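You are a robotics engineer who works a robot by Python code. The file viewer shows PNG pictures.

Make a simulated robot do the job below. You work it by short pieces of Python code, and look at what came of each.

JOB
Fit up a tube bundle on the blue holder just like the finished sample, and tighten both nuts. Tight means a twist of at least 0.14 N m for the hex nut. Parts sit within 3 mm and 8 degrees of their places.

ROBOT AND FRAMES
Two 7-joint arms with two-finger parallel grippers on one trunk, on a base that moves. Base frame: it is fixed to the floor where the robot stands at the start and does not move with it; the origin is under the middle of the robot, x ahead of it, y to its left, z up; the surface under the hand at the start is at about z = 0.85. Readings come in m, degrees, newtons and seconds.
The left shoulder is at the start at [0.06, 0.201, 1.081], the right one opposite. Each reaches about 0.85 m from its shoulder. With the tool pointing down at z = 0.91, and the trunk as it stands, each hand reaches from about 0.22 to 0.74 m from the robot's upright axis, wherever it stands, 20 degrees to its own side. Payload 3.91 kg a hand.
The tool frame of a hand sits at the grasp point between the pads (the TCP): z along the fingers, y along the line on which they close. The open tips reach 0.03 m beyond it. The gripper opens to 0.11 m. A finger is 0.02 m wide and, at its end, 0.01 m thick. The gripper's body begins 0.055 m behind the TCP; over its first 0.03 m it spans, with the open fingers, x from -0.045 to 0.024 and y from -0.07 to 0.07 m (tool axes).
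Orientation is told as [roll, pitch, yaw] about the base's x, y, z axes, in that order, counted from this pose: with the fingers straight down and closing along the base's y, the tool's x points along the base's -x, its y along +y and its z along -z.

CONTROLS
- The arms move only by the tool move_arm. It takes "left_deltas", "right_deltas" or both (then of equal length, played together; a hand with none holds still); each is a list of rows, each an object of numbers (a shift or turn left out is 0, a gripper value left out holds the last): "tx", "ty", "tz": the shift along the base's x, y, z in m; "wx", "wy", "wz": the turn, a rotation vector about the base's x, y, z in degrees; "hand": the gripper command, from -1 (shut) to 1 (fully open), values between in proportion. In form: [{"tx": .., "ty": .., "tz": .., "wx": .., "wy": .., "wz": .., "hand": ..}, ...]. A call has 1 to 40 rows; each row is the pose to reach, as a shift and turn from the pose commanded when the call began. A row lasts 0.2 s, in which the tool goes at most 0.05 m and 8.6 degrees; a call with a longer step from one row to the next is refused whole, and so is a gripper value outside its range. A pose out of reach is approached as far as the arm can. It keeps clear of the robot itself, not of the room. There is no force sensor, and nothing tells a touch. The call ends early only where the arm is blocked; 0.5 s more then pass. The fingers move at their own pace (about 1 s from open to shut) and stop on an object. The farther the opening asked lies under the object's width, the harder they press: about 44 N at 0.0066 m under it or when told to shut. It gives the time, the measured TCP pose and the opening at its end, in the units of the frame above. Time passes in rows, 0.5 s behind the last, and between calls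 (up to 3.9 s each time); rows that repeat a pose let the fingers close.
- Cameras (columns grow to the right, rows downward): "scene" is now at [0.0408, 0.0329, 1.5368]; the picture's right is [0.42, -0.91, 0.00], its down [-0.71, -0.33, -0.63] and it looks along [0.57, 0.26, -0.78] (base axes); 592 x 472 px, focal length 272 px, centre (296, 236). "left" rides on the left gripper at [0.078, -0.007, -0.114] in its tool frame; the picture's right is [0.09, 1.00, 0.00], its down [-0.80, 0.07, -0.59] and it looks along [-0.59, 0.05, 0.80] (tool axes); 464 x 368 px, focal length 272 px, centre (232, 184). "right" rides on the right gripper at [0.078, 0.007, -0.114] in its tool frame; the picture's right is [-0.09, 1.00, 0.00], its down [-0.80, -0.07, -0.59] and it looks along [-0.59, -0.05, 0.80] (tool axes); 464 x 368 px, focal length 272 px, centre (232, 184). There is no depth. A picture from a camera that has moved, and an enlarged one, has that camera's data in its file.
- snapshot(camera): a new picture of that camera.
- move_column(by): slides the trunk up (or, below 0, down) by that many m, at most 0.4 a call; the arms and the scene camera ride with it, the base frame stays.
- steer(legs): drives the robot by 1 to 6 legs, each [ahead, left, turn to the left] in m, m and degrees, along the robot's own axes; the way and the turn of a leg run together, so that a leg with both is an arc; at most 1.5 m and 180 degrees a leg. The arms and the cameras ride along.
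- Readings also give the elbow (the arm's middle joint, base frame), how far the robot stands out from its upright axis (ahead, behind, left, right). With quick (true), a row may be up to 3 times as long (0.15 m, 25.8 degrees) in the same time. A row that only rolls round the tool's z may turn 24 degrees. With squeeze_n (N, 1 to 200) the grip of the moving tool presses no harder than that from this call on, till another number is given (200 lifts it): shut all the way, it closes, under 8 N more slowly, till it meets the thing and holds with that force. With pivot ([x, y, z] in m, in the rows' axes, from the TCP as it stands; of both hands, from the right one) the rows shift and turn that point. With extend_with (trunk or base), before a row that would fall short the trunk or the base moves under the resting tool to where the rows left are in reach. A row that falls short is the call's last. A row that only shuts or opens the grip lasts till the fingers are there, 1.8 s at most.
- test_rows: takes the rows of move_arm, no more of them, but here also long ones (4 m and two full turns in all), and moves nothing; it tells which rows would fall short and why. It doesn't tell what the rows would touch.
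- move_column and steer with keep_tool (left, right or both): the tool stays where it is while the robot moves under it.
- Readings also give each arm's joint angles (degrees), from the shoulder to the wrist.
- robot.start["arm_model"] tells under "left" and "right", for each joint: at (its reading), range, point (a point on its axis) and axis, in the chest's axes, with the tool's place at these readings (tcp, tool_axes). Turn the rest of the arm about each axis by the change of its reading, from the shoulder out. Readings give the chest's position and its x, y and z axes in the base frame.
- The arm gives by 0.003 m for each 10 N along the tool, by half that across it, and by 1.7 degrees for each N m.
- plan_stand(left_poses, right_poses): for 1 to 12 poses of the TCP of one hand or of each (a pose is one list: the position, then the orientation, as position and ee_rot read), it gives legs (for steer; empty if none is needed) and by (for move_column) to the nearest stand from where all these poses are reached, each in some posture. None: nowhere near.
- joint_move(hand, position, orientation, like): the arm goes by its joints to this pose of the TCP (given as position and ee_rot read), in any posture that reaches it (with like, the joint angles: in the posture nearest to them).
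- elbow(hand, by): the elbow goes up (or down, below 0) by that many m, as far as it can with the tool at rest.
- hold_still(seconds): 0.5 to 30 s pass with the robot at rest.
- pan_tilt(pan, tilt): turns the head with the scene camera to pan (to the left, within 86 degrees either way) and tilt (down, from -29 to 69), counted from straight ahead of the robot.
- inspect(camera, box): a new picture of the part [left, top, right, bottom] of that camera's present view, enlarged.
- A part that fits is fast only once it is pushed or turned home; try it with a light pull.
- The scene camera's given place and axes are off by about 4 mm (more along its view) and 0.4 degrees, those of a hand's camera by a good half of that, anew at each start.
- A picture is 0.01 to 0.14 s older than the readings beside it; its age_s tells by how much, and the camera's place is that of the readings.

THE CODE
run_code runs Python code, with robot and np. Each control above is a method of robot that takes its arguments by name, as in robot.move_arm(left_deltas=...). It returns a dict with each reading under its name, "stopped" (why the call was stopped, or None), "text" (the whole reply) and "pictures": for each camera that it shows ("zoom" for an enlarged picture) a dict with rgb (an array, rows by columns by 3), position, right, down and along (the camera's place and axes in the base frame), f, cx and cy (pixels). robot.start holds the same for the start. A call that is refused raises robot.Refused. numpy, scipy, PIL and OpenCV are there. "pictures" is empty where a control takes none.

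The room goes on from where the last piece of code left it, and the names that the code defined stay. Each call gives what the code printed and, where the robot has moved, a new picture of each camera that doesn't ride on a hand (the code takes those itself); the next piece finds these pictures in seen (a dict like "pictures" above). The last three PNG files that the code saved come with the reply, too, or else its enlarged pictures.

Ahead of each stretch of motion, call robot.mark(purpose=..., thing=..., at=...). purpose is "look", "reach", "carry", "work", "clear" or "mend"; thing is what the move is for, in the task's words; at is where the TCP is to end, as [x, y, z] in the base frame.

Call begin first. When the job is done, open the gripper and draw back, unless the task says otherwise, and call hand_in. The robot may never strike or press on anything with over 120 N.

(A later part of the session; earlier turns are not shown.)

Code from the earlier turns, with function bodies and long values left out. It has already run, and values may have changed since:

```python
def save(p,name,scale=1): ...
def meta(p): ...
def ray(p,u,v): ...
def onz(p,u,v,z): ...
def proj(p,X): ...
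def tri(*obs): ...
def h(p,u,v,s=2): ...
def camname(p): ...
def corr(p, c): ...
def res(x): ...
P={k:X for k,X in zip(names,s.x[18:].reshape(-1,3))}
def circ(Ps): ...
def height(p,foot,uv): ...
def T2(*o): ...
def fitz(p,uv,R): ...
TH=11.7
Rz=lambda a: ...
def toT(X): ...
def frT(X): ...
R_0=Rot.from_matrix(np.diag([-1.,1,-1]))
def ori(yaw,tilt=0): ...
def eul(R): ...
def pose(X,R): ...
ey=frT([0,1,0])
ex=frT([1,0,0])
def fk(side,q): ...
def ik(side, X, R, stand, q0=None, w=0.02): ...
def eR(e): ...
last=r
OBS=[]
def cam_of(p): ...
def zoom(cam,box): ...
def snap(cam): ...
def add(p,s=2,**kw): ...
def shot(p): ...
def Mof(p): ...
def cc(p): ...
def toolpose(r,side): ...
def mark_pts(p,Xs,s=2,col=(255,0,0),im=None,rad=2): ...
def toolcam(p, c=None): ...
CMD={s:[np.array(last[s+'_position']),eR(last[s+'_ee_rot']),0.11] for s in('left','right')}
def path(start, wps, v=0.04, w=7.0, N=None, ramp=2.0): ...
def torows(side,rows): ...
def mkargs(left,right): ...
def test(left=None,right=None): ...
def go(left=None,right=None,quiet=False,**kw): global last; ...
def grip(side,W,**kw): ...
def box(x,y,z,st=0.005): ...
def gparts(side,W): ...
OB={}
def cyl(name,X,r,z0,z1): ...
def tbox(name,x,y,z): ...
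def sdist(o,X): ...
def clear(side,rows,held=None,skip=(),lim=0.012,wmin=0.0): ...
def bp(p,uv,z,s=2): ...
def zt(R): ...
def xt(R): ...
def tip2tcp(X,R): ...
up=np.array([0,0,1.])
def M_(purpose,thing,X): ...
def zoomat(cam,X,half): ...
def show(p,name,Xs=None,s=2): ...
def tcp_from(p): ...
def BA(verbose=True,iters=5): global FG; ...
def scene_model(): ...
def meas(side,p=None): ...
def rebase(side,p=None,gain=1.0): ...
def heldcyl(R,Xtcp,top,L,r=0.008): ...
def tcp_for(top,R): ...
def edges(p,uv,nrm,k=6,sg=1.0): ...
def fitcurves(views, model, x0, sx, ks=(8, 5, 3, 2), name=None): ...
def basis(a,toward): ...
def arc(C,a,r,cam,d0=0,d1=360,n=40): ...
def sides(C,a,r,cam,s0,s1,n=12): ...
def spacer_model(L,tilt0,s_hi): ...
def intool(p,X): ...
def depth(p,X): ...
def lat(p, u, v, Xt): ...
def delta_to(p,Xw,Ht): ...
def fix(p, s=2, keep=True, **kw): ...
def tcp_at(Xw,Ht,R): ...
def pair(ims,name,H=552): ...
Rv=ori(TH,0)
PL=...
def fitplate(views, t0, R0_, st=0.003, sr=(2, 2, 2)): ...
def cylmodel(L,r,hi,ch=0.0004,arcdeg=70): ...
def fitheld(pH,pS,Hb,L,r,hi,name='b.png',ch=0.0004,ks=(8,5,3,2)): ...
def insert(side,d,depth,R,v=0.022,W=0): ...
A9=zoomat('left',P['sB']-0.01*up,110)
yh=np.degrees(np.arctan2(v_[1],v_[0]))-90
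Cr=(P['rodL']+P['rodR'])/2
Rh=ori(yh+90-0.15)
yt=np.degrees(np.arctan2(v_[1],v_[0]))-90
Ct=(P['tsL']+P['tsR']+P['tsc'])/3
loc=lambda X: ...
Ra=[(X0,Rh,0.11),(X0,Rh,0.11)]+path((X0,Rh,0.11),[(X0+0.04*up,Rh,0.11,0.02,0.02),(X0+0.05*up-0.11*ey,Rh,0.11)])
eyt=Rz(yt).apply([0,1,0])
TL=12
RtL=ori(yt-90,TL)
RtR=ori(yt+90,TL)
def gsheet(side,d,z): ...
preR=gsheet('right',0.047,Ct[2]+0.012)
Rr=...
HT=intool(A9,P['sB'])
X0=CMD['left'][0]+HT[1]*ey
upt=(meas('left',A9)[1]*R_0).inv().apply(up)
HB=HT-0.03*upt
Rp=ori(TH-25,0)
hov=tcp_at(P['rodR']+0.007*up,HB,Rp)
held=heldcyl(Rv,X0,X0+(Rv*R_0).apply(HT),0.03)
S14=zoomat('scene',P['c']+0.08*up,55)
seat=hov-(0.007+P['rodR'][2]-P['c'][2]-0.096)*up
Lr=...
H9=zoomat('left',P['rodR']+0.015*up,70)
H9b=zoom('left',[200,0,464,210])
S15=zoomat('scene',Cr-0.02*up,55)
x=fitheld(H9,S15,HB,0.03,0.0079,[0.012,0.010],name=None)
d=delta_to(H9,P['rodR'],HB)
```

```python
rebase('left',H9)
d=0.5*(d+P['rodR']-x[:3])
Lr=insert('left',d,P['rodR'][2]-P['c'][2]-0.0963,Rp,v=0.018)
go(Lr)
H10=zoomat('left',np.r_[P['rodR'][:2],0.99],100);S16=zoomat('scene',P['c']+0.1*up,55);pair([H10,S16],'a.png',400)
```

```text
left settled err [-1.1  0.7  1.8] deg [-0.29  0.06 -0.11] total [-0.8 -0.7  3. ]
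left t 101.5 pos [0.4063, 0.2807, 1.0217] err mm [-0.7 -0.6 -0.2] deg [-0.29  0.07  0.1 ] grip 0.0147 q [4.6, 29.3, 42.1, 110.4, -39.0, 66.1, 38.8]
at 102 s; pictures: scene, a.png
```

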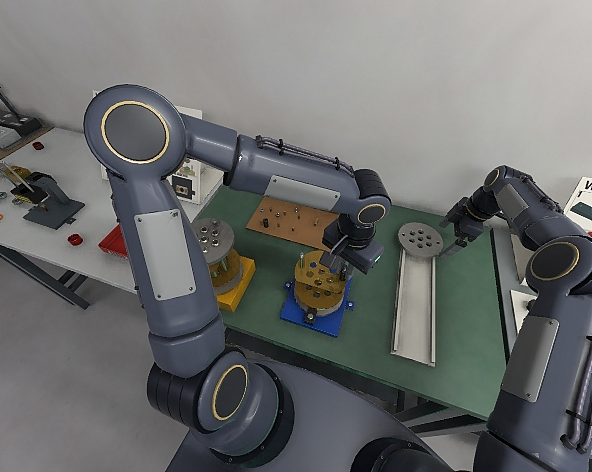

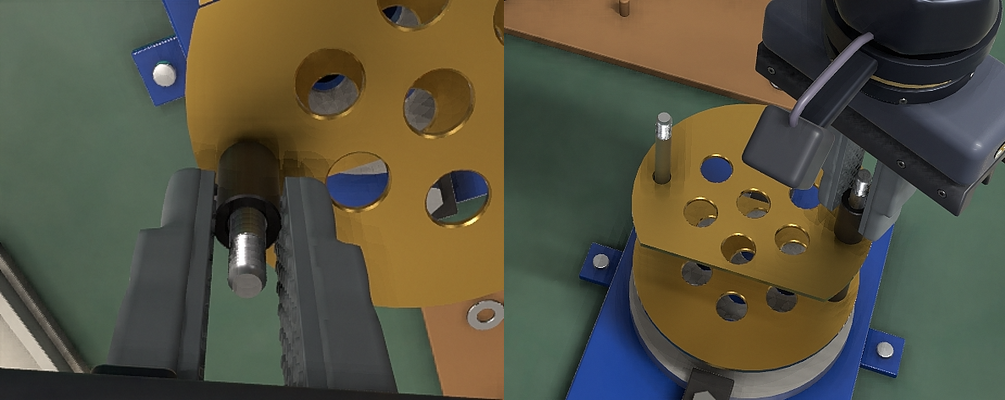

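```python
cyl('s3R',P['rodR'],0.008,0.972,1.0025);del OB['baf2'];cyl('baf2',Cr,0.063,0.969,0.9725)
X0=CMD['left'][0]
La=[(X0,Rp,0.03),(X0,Rp,0.03)]+path((X0,Rp,0.03),[(X0+0.05*up,Rp,0.03)])
clear('left',La)
M_('clear','short spacer',La[-1][0]);go(La)
gSA=P['sA']+(0.03-0.0095)*up
Lb=path(CMD['left'],[(frT([0.57,0.31,1.08]),ori(TH-10),0.03,0.06),(gSA+0.085*up,Rv,0.03,0.05),(gSA+0.02*up,Rv,0.03,0,0.03),(gSA,Rv,0.03,0,0.012)])
clear('left',Lb,lim=0.03)
M_('reach','short spacer',gSA);go(Lb)
A10=zoomat('left',P['sA']-0.01*up,110);show(A10,'a.png',[P[k] for k in('sA','n2','n1','p1','p2')])
```

```text
left 5 rows; near: {('fingers', 'rodR'): (np.float64(10.3), 1), ('fingers', 's3R'): (np.float64(6.8), 1)}
left t 103.4 pos [0.4083, 0.282, 1.0703] err mm [ 1.3  0.7 -1.6] deg [-0.29  0.07  0.  ] grip 0.0295 q [4.1, 25.0, 44.3, 105.6, -33.9, 73.3, 35.1]
left 15 rows; near: {('fingers', 'rodR'): (np.float64(15.5), 1), ('fingers', 'sA'): (np.float64(6.4), 14), ('fingers', 'peg0'): (np.float64(11.1), 15), ('fingers', 'peg2'): (np.float64(3.9), 15), ('fingers', 'tray'): (np.float64(19.9), 15), ('fingers', 'table'): (np.float64(23.9), 15)}
left t 106.7 pos [0.524, 0.5864, 0.9061] err mm [ 2.  -0.7 -2.3] deg [-0.22  0.06 -0.2 ] grip 0.0295 q [34.1, 43.7, 27.2, 81.8, -44.4, 60.6, 14.6]
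at 107 s; pictures: scene, a.png
```

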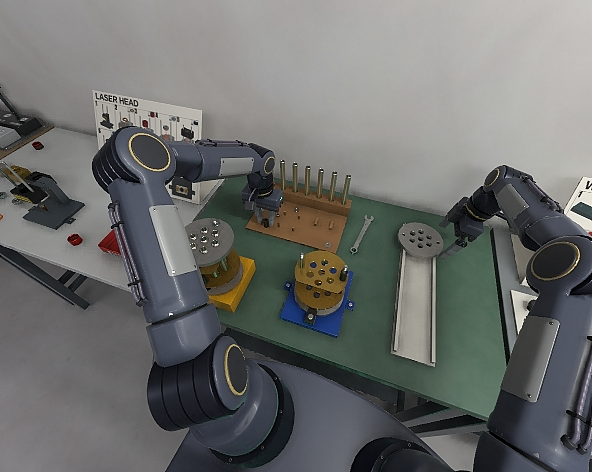

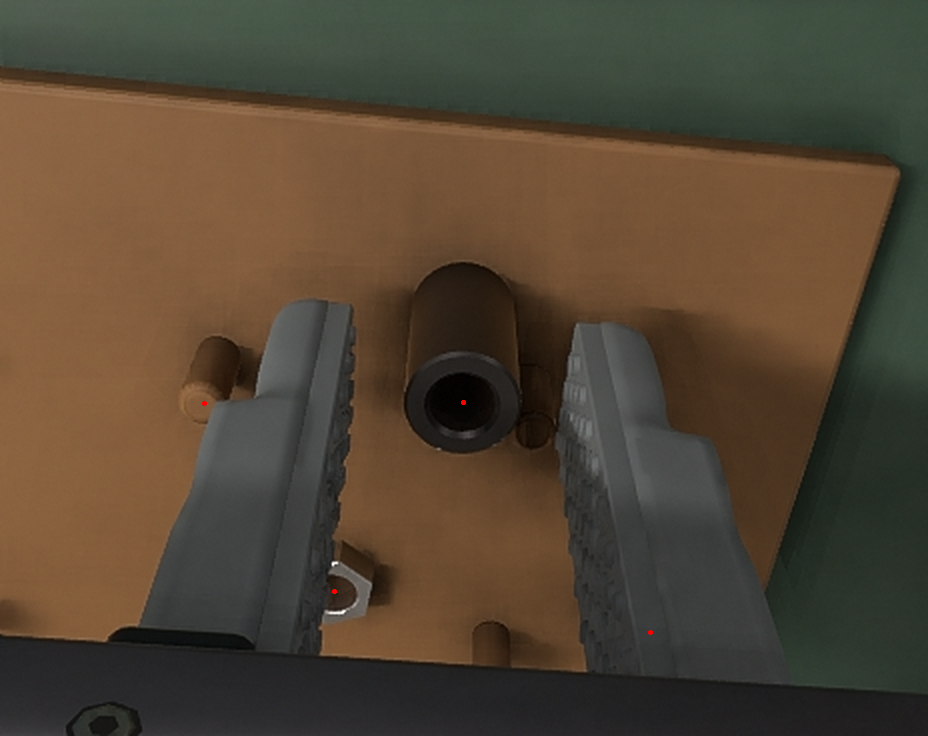

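```python
fix(A10,sA=(462,403.5),p1=(202,403));rebase('left',A10)
HT=intool(A10,P['sA']);print(HT,P['p1'],CMD['left'][0])
X0=CMD['left'][0]+HT[1]*ey+0.001*up;HT[2]+=0.001
HT[1]=0;upt=(meas('left',A10)[1]*R_0).inv().apply(up);HB=HT-0.03*upt;HB[1]=0
go([(X0,Rv,0.024),(X0,Rv,0.0),(X0,Rv,0.0)])
del OB['sA']
Rp=ori(TH-15,0)
hov=tcp_at(P['rodL']+0.007*up,HB,Rp)
Lr=path(CMD['left'],[(X0+0.07*up,Rv,0,0.03,0.025),(X0+0.2*up-0.05*ex-0.09*ey,ori(TH-7),0,0.08),(hov+0.025*up,Rp,0,0.025),(hov,Rp,0,0,0.012)])
held=heldcyl(Rv,X0,X0+(Rv*R_0).apply(HT),0.03)
clear('left',Lr,held,wmin=0.016,lim=0.025)
seat=hov-(0.007+P['rodR'][2]-P['c'][2]-0.096)*up
M_('carry','short spacer',seat)
go(Lr)
H11=zoomat('left',P['rodL']+0.015*up,70)
H11b=zoom('left',[0,0,300,238]);show(H11b,'a.png',[P[k] for k in('rodL','rodR','scrL','tsc','tsL','tsR')])
S17=zoomat('scene',Cr-0.02*up,55);show(S17,'b.png',[P['rodR'],P['rodL']])
```

```text
fix [ 0.27 -0.02  0.5  -0.06  0.17 -0.09] res 0.5
left settled err [ 1.9  0.3 -2.4] deg [-0.28 -0.09 -0.22] total [ 1.1 -0.4  0.6]
[0.002  0.0001 0.0181] [0.5415 0.5521 0.873 ] [0.5239 0.5874 0.906 ]
left t 107.5 pos [0.5222, 0.5881, 0.9079] err mm [-1.7  0.6  0.9] deg [-0.24  0.16 -0.2 ] grip 0.0147 q [34.1, 43.4, 27.2, 82.0, -44.2, 60.8, 14.6]
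left 15 rows; near: {('fingers', 'tray'): (np.float64(21.4), 1), ('fingers', 'peg0'): (np.float64(18.2), 1), ('fingers', 'peg2'): (np.float64(5.4), 1), ('held', 'table'): (np.float64(6.3), 1), ('held', 'tray'): (np.float64(2.3), 1), ('held', 'peg2'): (np.float64(4.8), 1), ('held', 'rodL'): (np.float64(7.7), 15)}
left t 110.8 pos [0.3862, 0.3762, 1.0835] err mm [-1.  -3.   0.4] deg [ 0.1  -0.01  0.1 ] grip 0.0147 q [19.0, 10.4, 42.0, 110.7, -27.0, 71.9, 24.8]
at 111 s; pictures: scene, a.png, b.png
```

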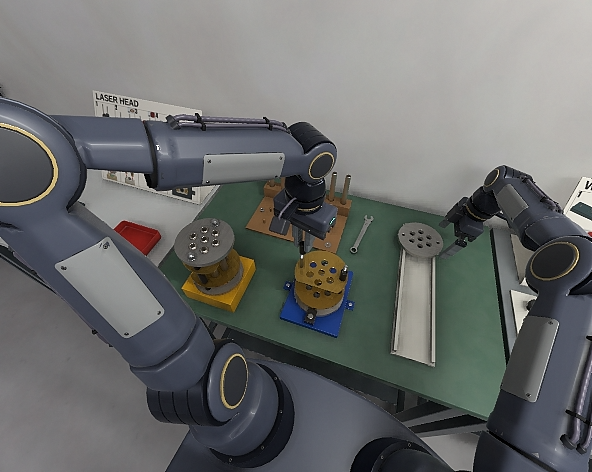

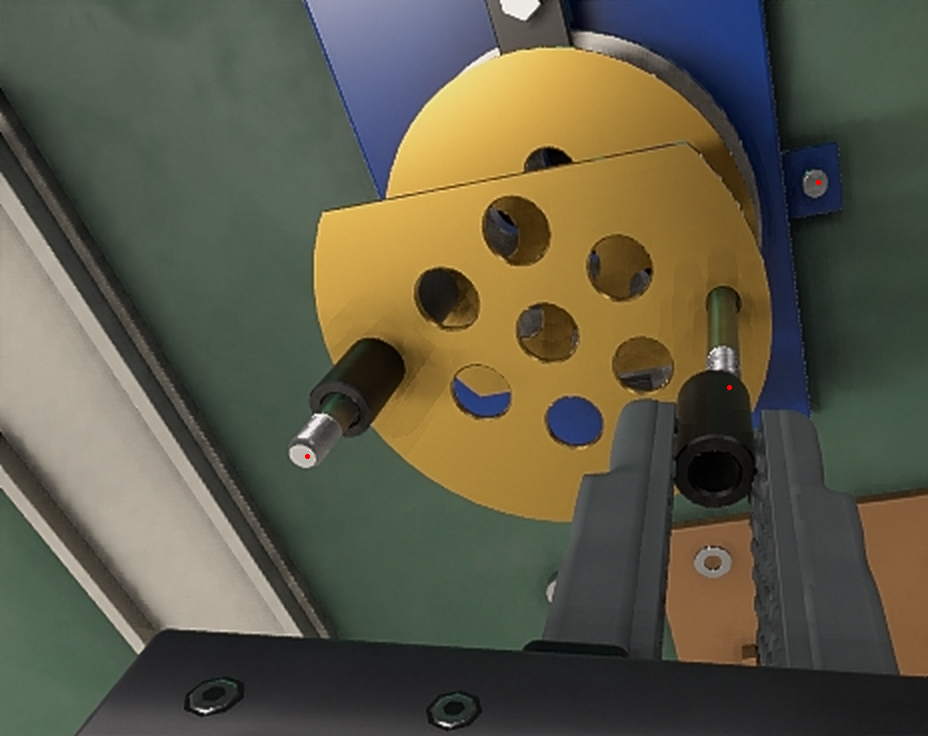

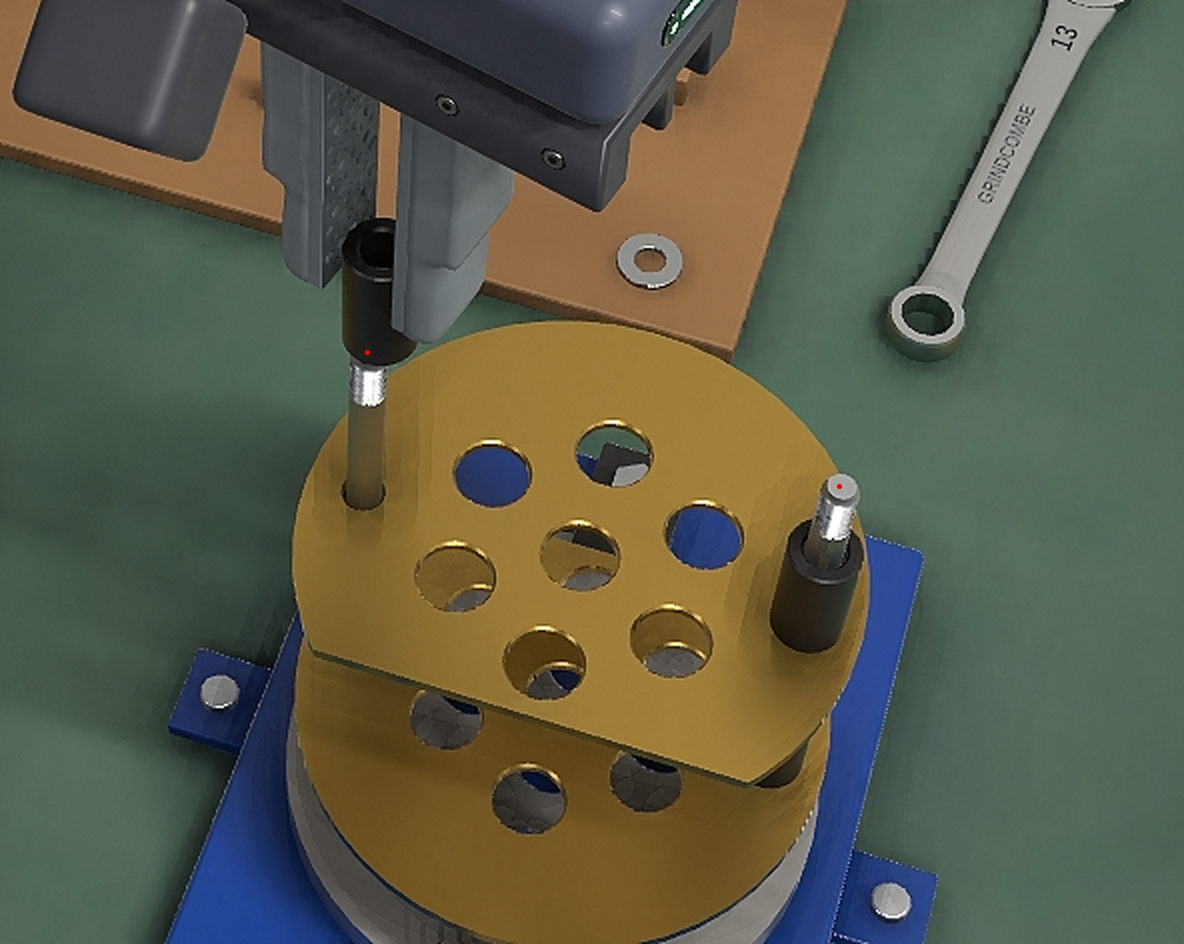

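```python
fix(S17,rodR=(841.5,487),scrL=(219.5,690.5),scrR=(891,901),w1=(649.5,260))
fix(H11b,rodR=(302.5,456),scrL=(815,184),w1=(712.5,562.5),hexnear=(520,5))
x=fitheld(H11,S17,HB,0.03,0.0079,[0.012,0.006],name=None)
d=delta_to(H11,P['rodL'],HB);print(toT(d)*1000,toT(P['rodL']-x[:3])*1000)
rebase('left',H11)
d=0.5*(d+P['rodL']-x[:3])
X=CMD['left'][0]+np.r_[0.8*d[:2],d[2]+0.003]
go(path(CMD['left'],[(X,Rp,0)],v=0.004,ramp=1))
H12=zoomat('left',P['rodL']+0.015*up,70)
H12b=zoom('left',[0,0,300,238]);show(H12b,'a.png',[P[k] for k in('rodL','rodR','scrL','w1')])
S18=zoomat('scene',Cr-0.02*up,55);show(S18,'b.png',[P['rodR'],P['rodL']],s=1)
```

```text
fix [-0.24  0.03  0.11  0.01  0.01 -0.32] res 0.7
fix [ 1.76  0.15 -2.02  1.21 -0.5  -0.45] res 4.6
bottom [0.3852 0.3773 1.0339] vs hand model [ 1.89 -0.73 -1.98] tilt [0.06 0.  ] sd [0.28 0.09 0.65] e 0.25
[ 2.3369  1.2656 -8.9855] [ 0.444   1.9941 -7.0026]
left settled err [-2.  -1.9  2. ] deg [ 0.17 -0.02  0.07] total [-0.9 -2.3  2.6]
left t 111.7 pos [0.3866, 0.3797, 1.0789] err mm [ 0.6  0.8 -1.2] deg [0.11 0.09 0.1 ] grip 0.0147 q [19.3, 10.8, 41.7, 111.0, -27.4, 71.2, 24.6]
at 112 s; pictures: scene, a.png, b.png
```

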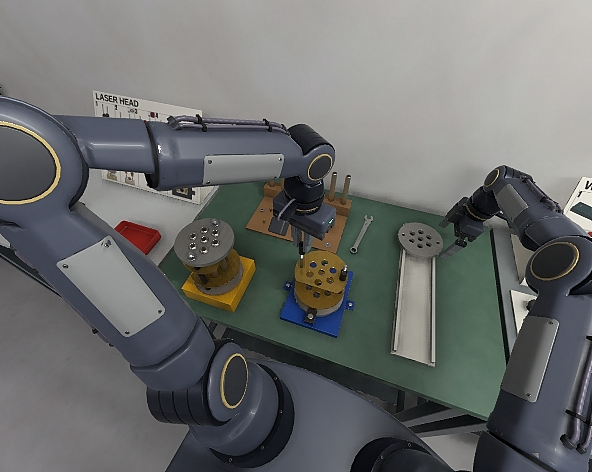

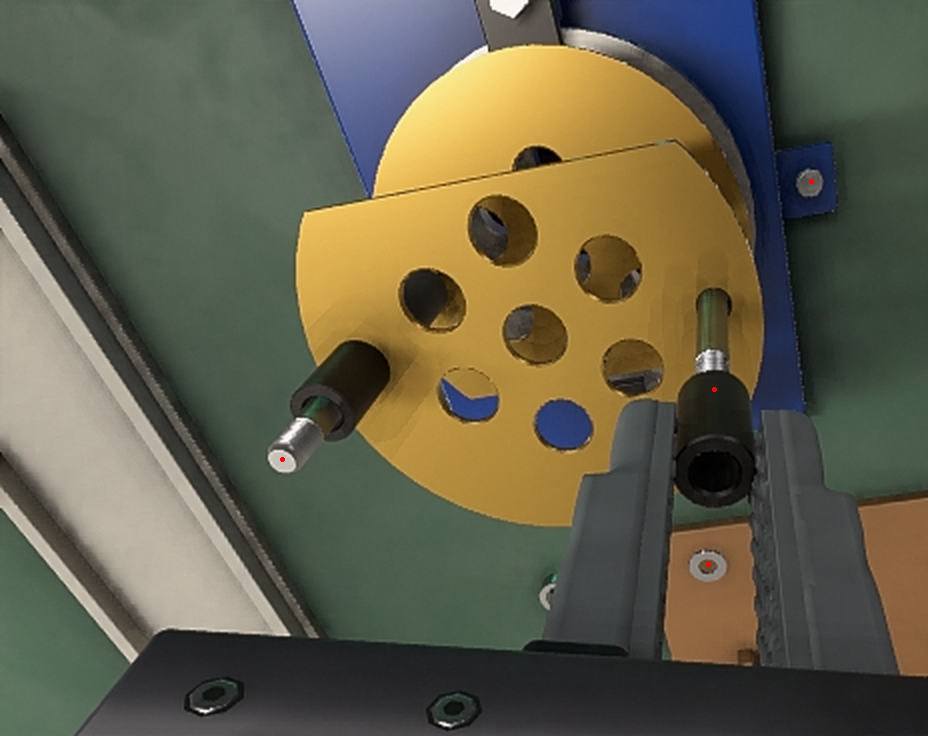

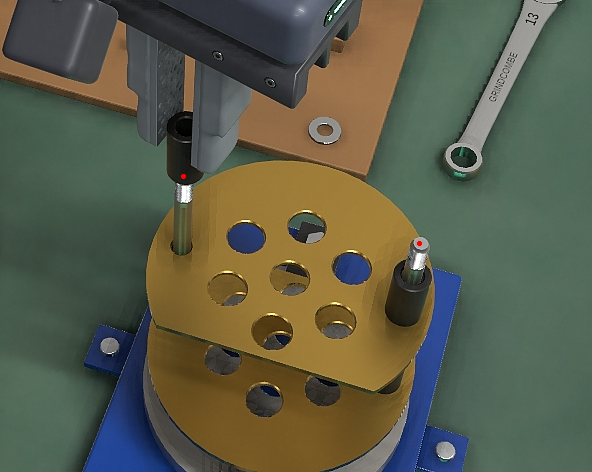

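```python
OBS[:]=[o for o in OBS if not(o[0]=='hexnear' and o[1] is H11b)]
fix(H12b,rodR=(282.5,461),scrL=(809.5,183.5),w1=(708,565.5))
fix(S18,s=1,rodR=(420.5,243.7),scrL=(109.5,345.5),scrR=(445.3,450.7),w1=(324.7,130))
x=fitheld(H12,S18,HB,0.03,0.0079,[0.012,0.006],name=None)
d=delta_to(H12,P['rodL'],HB);print(toT(d)*1000,toT(P['rodL']-x[:3])*1000)
rebase('left',H12)
d=0.5*(d+P['rodL']-x[:3])
if np.linalg.norm(d[:2])<0.0013:
    d[:2]*=0.7
    go(insert('left',d,P['rodR'][2]-P['c'][2]-0.0963,Rp,v=0.018))
    H13=zoomat('left',np.r_[P['rodL'][:2],0.99],100);S19=zoomat('scene',P['c']+0.1*up,55);pair([H13,S19],'a.png',400)
```

```text
fix [ 0.55 -0.2  -1.01 -0.06  0.14  0.24] res 0.8
fix [-0.16 -0.01  0.19  0.   -0.02 -0.37] res 0.7
bottom [0.3867 0.3796 1.03  ] vs hand model [ 1.26 -0.71 -0.35] tilt [ 0.19 -0.11] sd [0.19 0.09 0.4 ] e 0.32
[-0.2618 -0.7012 -3.3935] [-1.5191  0.0087 -3.0475]
left settled err [ 1.3  1.  -0.6] deg [ 0.1  -0.05  0.11] total [ 0.4 -1.2  2. ]
left t 113.4 pos [0.385, 0.3797, 1.0222] err mm [-1.7  0.2  0.2] deg [ 0.1  -0.01  0.1 ] grip 0.0147 q [21.2, 16.3, 41.3, 117.5, -34.1, 62.0, 29.9]
at 113 s; pictures: scene, a.png
```

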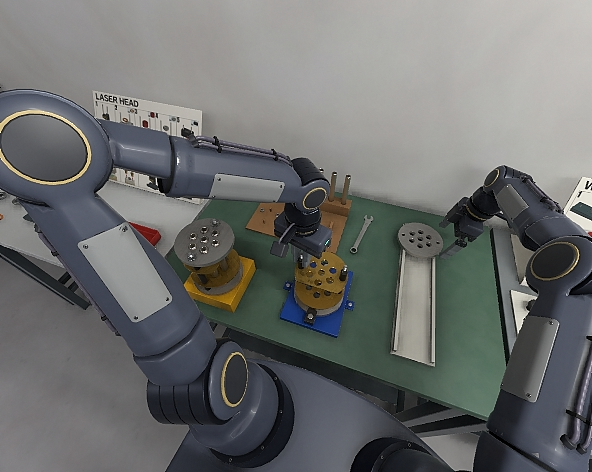

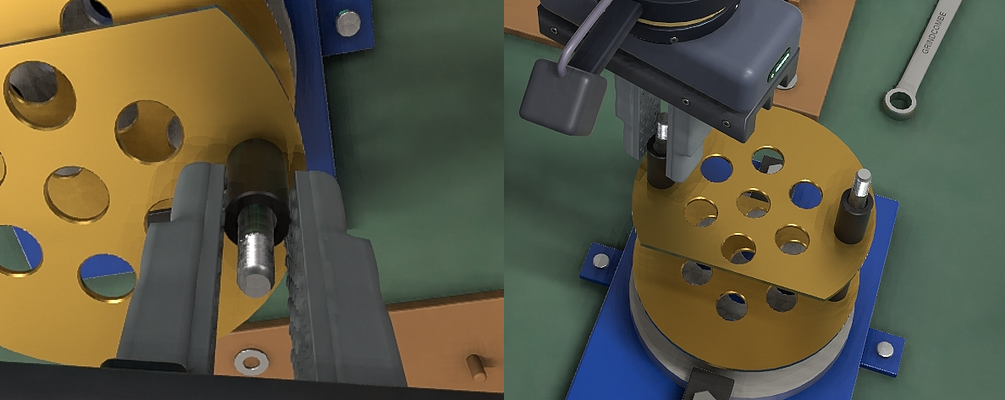

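```python
cyl('s3L',P['rodL'],0.008,0.972,1.0025)
X0=CMD['left'][0]
La=[(X0,Rp,0.03),(X0,Rp,0.03)]+path((X0,Rp,0.03),[(X0+0.05*up,Rp,0.03)])
clear('left',La)
M_('clear','short spacer',La[-1][0]);go(La)
preL=gsheet('left',0.047,Ct[2]+0.012)
Lb=path(CMD['left'],[(frT([0.60,0.17,1.075]),ori(yt-50,5),0.09,0.07),(preL+0.08*up+0.01*eyt,ori(yt-86,11),0.11,0.05),(preL+0.02*up,RtL,0.11,0,0.03),(preL,RtL,0.11,0,0.012)])
tbox('spanner',(0.60,0.78),(0.165,0.205),(0.85,0.863))
clear('left',Lb,lim=0.035)
def handgap(L,R):
    from scipy.spatial import cKDTree
    A=np.vstack([L[0]+(L[1]*R_0).apply(q) for q in gparts('left',L[2]).values()]);B=np.vstack([R[0]+(R[1]*R_0).apply(q) for q in gparts('right',R[2]).values()])
    return cKDTree(A).query(B)[0].min()
print([round(handgap(r,CMD['right'])*1000) for r in Lb])
gL=gsheet('left',0.041,Ct[2]-0.007);gR=gsheet('right',0.041,Ct[2]-0.007)
print(handgap((gL,RtL,.1),(gR,RtR,.1)))
test(Lb+[(gL,RtL,.11)],[tuple(CMD['right'])]*len(Lb)+[(gR,RtR,.11)])
```

```text
left 5 rows; near: {('fingers', 'rodL'): (np.float64(10.2), 1), ('fingers', 's3L'): (np.float64(6.7), 1)}
left t 115.3 pos [0.3846, 0.3779, 1.0709] err mm [-2.1 -1.6 -1.1] deg [ 0.1  -0.01  0.1 ] grip 0.0298 q [20.6, 11.3, 43.1, 112.5, -28.2, 69.7, 25.8]
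left 16 rows; near: {('fingers', 'rodL'): (np.float64(17.8), 1), ('fingers', 'tsheet'): (np.float64(14.2), 16), ('fingers', 'rack'): (np.float64(31.7), 16), ('fingers', 'table'): (np.float64(33.8), 16)}
[346, 324, 295, 262, 229, 198, 173, 149, 126, 105, 91, 76, 67, 62, 61, 61]
0.048874655387652635
every row is in reach
at 115 s; pictures: scene
```

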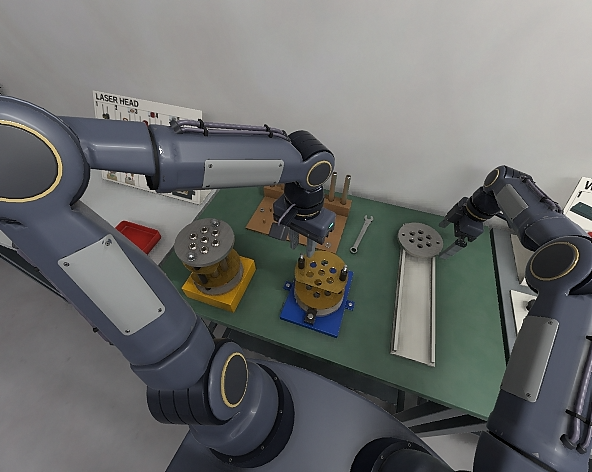

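```python
M_('reach','top tube sheet',gL);go(Lb);print(last['left_elbow'],last['right_elbow'])
TLp=zoom('left',[70,40,394,297]);show(TLp,'a.png',[P[k] for k in('tsc','tsL','tsR')])
TRp=zoom('right',[70,40,394,297]);show(TRp,'b.png',[P[k] for k in('tsc','tsL','tsR')])
```

```text
left t 118.7 pos [0.688, 0.2089, 0.9176] err mm [-1.5  0.3 -2.1] deg [0.32 0.38 0.36] grip 0.1094 q [-4.8, 79.6, 46.0, 38.7, -55.6, 76.9, -47.9]
[0.4049, 0.4089, 1.1474] [0.4315, -0.0251, 1.2054]
at 119 s; pictures: scene, a.png, b.png
```

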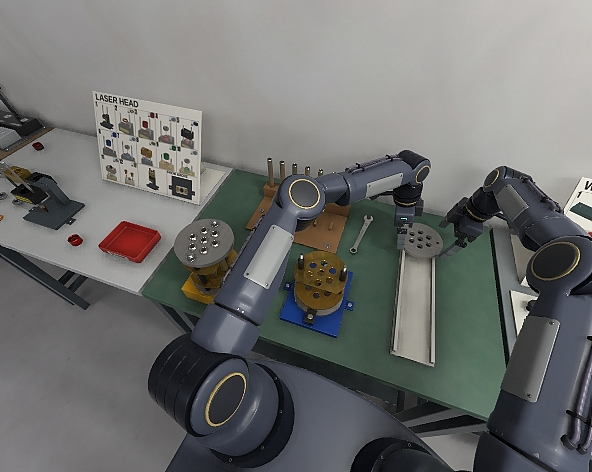

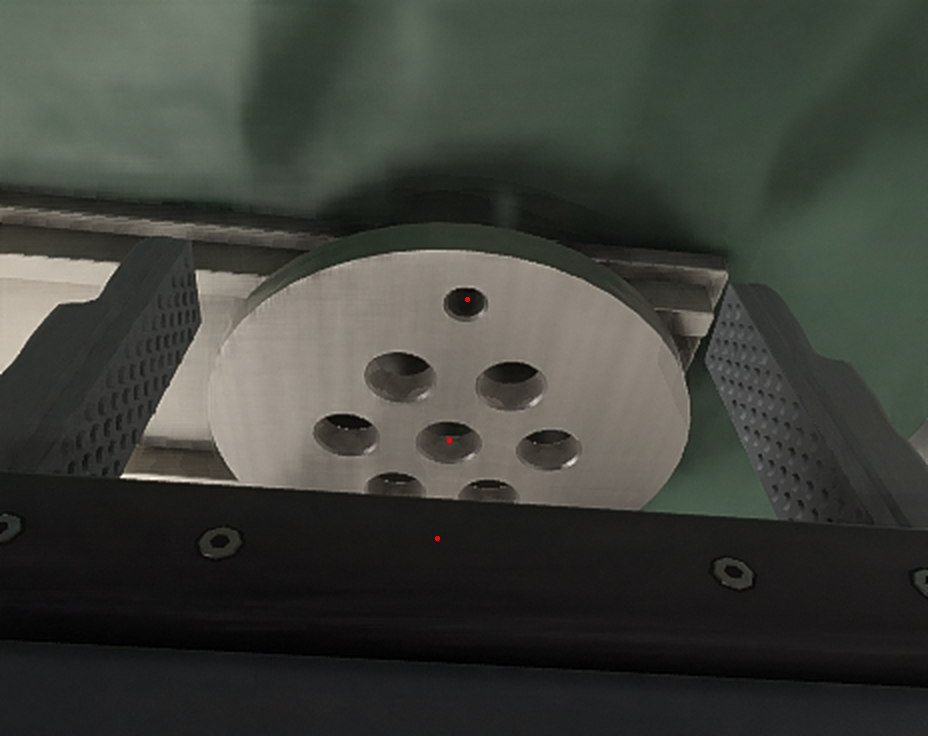

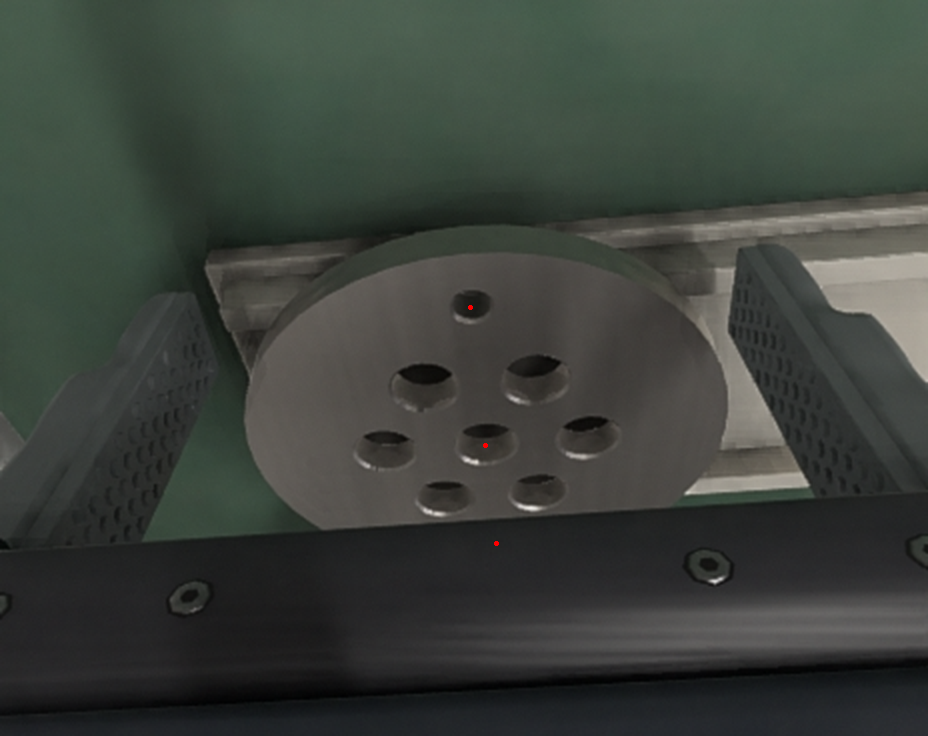

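```python
for k in ('f','n','fL','nL','fR','nR'): P['ts'+k]=Ct+Rz(yt).apply(list(PL[k])+[0])
fix(TLp,tsL=(465,304.5),tsc=(448.5,442.5),tsn=(346,435),tsf=(549,449.5),tsnL=(400.5,378),tsfL=(511,386))
fix(TRp,tsR=(472,307),tsc=(486.5,444),tsf=(384.5,451),tsn=(588.5,437.5),tsfR=(424,388),tsnR=(535.5,379))
rebase('left',TLp);rebase('right',TRp)
for s,p in(('left',TLp),('right',TRp)):
    T,R=meas(s,p);print(s,[loc(T+(R*R_0).apply([-.01,y,.03])) for y in(-.055,.055)])
```

```text
fix [ 0.55 -0.61 -1.37 -0.04  0.09  0.09] res 0.7
fix [ 0.03  0.49 -0.1  -0.19  0.07 -0.15] res 0.9
left settled err [-1.2 -0.1 -2.1] deg [-0.03  0.31  0.29] total [-0.8 -1.4 -0.1]
right settled err [ 1.  -0.1 -0.4] deg [-0.07 -0.03 -0.09] total [ 0.  -0.6  1. ]
left [array([-56.2,  46.9,  10.2]), array([53.8, 47.4,  9.6])]
right [array([ 56. , -47.4,  11.6]), array([-54. , -47.3,  11.6])]
at 119 s; pictures: none, as the robot has not moved
```

```python
RtL=ori(yt-90-0.2,TL)
gL=gsheet('left',0.0412,Ct[2]-0.0068);gR=gsheet('right',0.0412,Ct[2]-0.0068)
Lr=path(CMD['left'],[(gL,RtL,0.11)],N=5);Rr=path(CMD['right'],[(gR,RtR,0.11)],N=5)
go(Lr,Rr)
TLq=zoom('left',[70,40,394,297]);show(TLq,'a.png',[P[k] for k in('tsc','tsL','tsn','tsf')])
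TRq=zoom('right',[70,40,394,297]);show(TRq,'b.png',[P[k] for k in('tsc','tsR','tsn','tsf')])
```

```text
left t 120.7 pos [0.6921, 0.2032, 0.9019] err mm [1.2 0.2 1. ] deg [-0.26  0.24 -0.04] grip 0.1094 q [-5.4, 81.8, 45.6, 36.7, -55.6, 75.7, -49.2]
right t 120.7 pos [0.7134, 0.0922, 0.901] err mm [-3.1  0.8  0.1] deg [-0.27 -0.16  0.  ] grip 0.1099 q [-2.0, 68.4, -0.6, 41.9, -8.2, 71.4, -92.4]
at 121 s; pictures: scene, a.png, b.png
```

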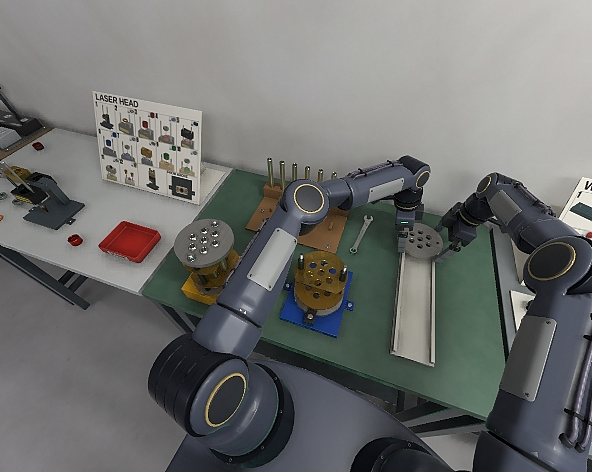

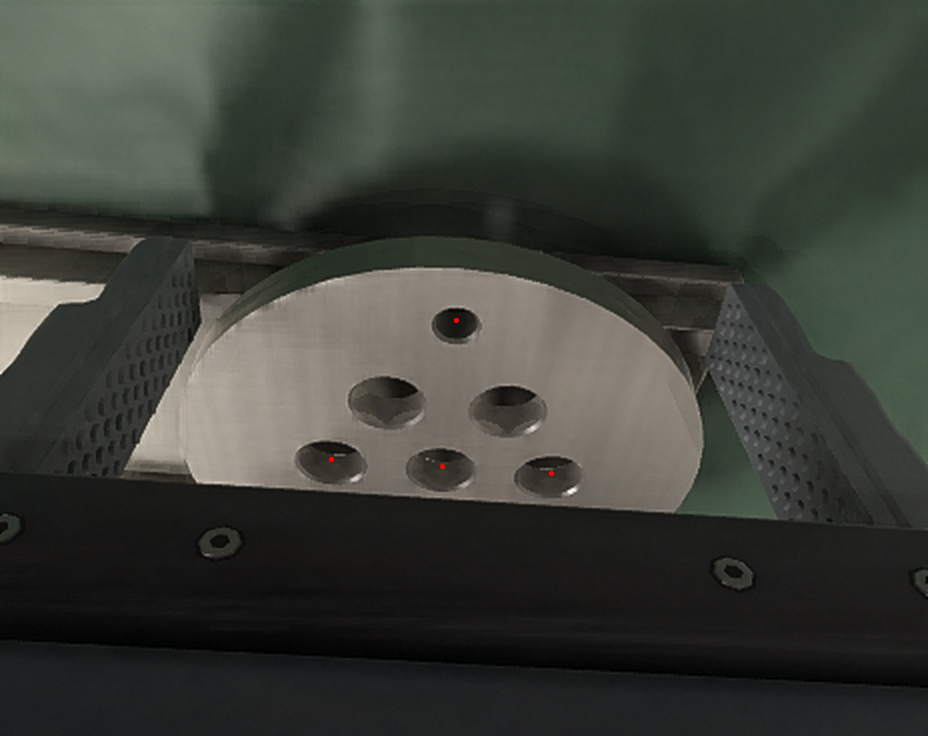

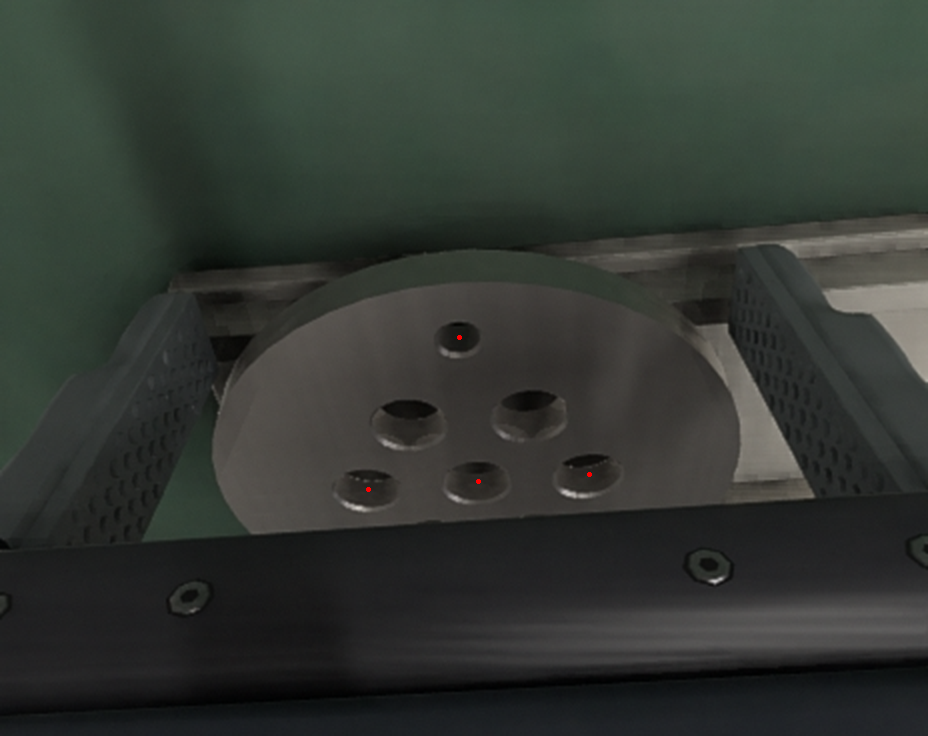

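```python
fix(TLq,tsL=(456.5,325),tsc=(441,469.5),tsn=(331,463),tsf=(548,477),tsnL=(387,403),tsfL=(508,411.5))
fix(TRq,tsR=(457.5,340),tsc=(476.5,483),tsf=(367,490),tsn=(588,475.5),tsfR=(408,425),tsnR=(529.5,416.5))
rebase('left',TLq);rebase('right',TRq)
for s,p in(('left',TLq),('right',TRq)):
    T,R=meas(s,p);print(s,[loc(T+(R*R_0).apply([-.01,y,.03])) for y in(-.055,.055)])
```

```text
fix [ 0.36 -0.84 -0.68  0.01  0.21 -0.14] res 1.6
fix [ 0.54 -0.24 -0.28 -0.09 -0.09  0.03] res 0.9
left settled err [ 1.2 -0.4  1.9] deg [-0.22  0.12 -0.05] total [ 0.4 -1.8  1.7]
right settled err [-1.8  0.5  0.5] deg [-0.15 -0.13  0.02] total [-1.8 -0.   1.5]
left [array([-54. ,  40.7,  -4.7]), array([56. , 40.2, -5. ])]
right [array([ 53.4, -40.3,  -6.3]), array([-56.6, -40.4,  -6.5])]
at 121 s; pictures: none, as the robot has not moved
```

```python
ext=Rz(yt).apply([1,0,0])
XL=CMD['left'][0]-0.0006*ext-0.0017*up;XR=CMD['right'][0]+0.001*ext-0.0005*up
seq=[0.103,0.103,0.103,0.0985,0.0985,0.0,0.0]
Lr=[(XL,RtL,w) for w in seq]+[(XL-0.0008*eyt,RtL,0),(XL-0.0016*eyt,RtL,0)]
Rr=[(XR,RtR,w) for w in seq]+[(XR+0.0008*eyt,RtR,0),(XR+0.0016*eyt,RtR,0)]
go(Lr,Rr)
TLr=zoom('left',[70,40,394,297]);show(TLr,'a.png',[P[k] for k in('tsc','tsL','tsn','tsf')])
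TRr=zoom('right',[70,40,394,297]);show(TRr,'b.png',[P[k] for k in('tsc','tsR','tsn','tsf')])
S20=zoomat('scene',Ct,49);show(S20,'c.png',[P[k] for k in('tsc','tsR','tsL','tsn','tsf')],s=1)
```

```text
left t 124.1 pos [0.6914, 0.224, 0.8994] err mm [-0.5 23.1 -1.7] deg [3.35 0.59 0.96] grip 0.0001 q [-4.9, 81.1, 43.9, 37.0, -57.0, 77.1, -48.5]
right t 124.1 pos [0.72, 0.0678, 0.9008] err mm [  4.7 -26.   -0.1] deg [-3.9  -0.88 -0.68] grip 0.0 q [-1.7, 68.5, -2.4, 40.5, -10.4, 72.2, -92.2]
at 124 s; pictures: scene, a.png, b.png, c.png
```

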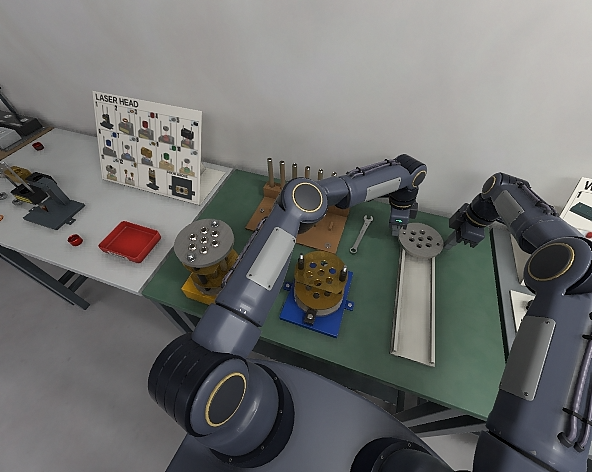

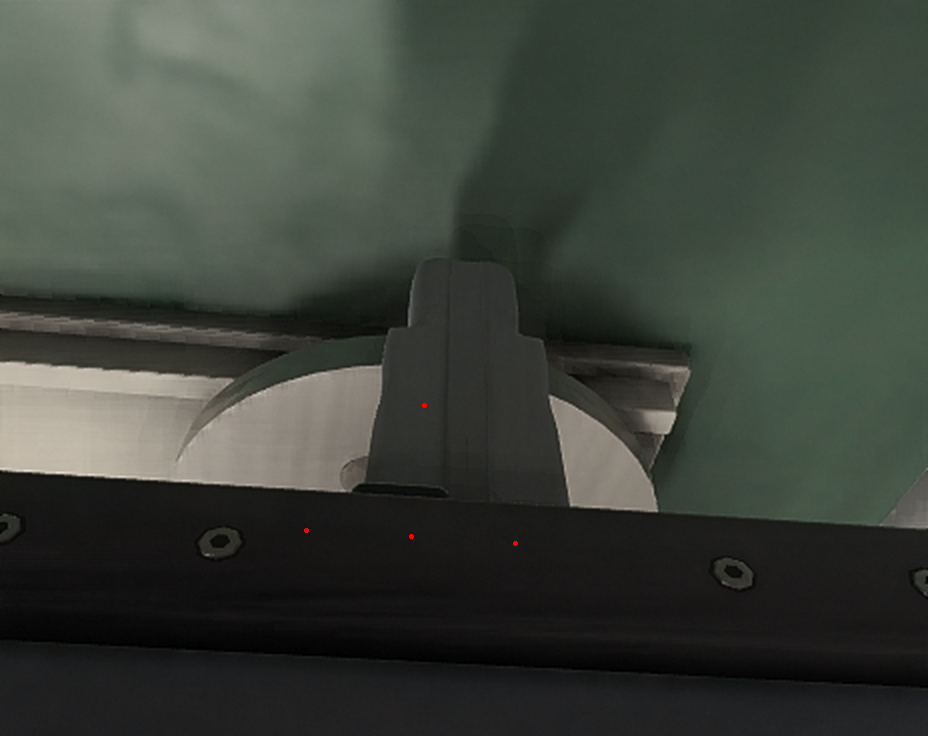

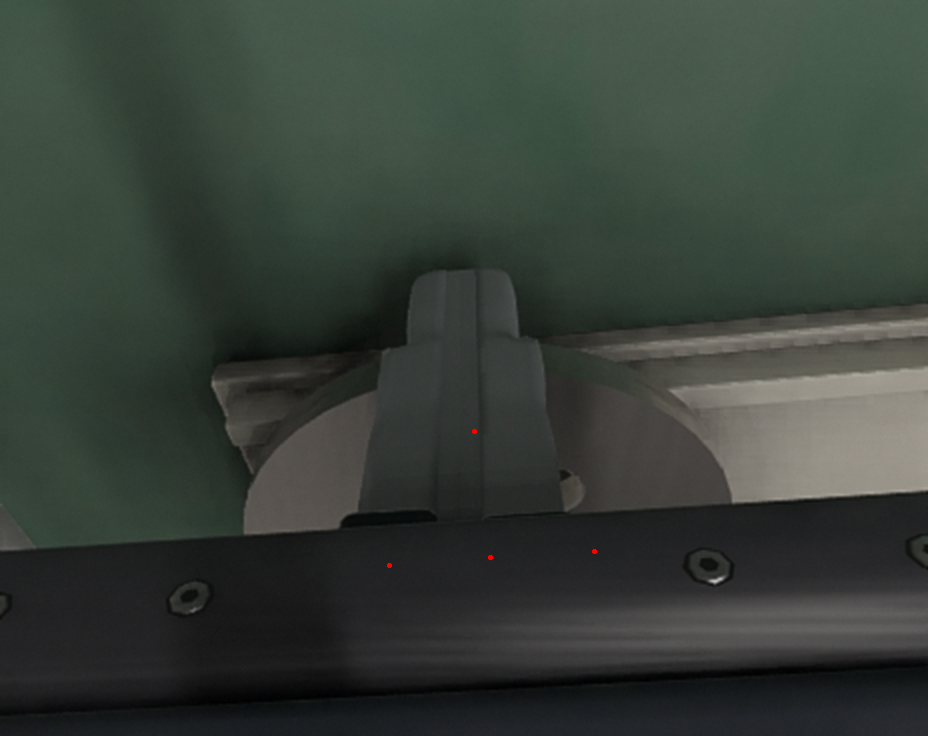

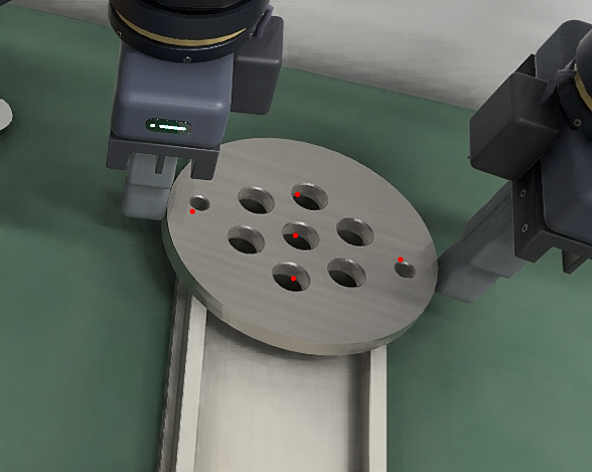

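```python
XL=CMD['left'][0].copy();XR=CMD['right'][0].copy()
M_('mend','top tube sheet',XL+0.03*eyt)
ds=[0.008,0.018,0.027,0.03,0.03,0.03];ws=[0,0,0,0.05,0.095,0.095]
go([(XL+a*eyt,RtL,w) for a,w in zip(ds,ws)],[(XR-a*eyt,RtR,w) for a,w in zip(ds,ws)])
TLr=zoom('left',[70,40,394,297]);show(TLr,'a.png',[P[k] for k in('tsc','tsL','tsn','tsf')])
TRr=zoom('right',[70,40,394,297]);show(TRr,'b.png',[P[k] for k in('tsc','tsR','tsn','tsf')])
S20=zoomat('scene',Ct,49);show(S20,'c.png',[P[k] for k in('tsc','tsR','tsL','tsn','tsf')])
```

```text
left t 126.0 pos [0.6862, 0.228, 0.9005] err mm [ 1.  -2.1 -0.6] deg [ 0.13  0.33 -0.14] grip 0.0945 q [-1.8, 79.1, 44.8, 42.0, -55.1, 74.4, -49.3]
right t 126.0 pos [0.7222, 0.0653, 0.9005] err mm [ 0.1  0.8 -0.4] deg [-0.28  0.34 -0.1 ] grip 0.0951 q [0.5, 69.1, -0.4, 38.8, -8.2, 73.7, -95.0]
at 126 s; pictures: scene, a.png, b.png, c.png
```

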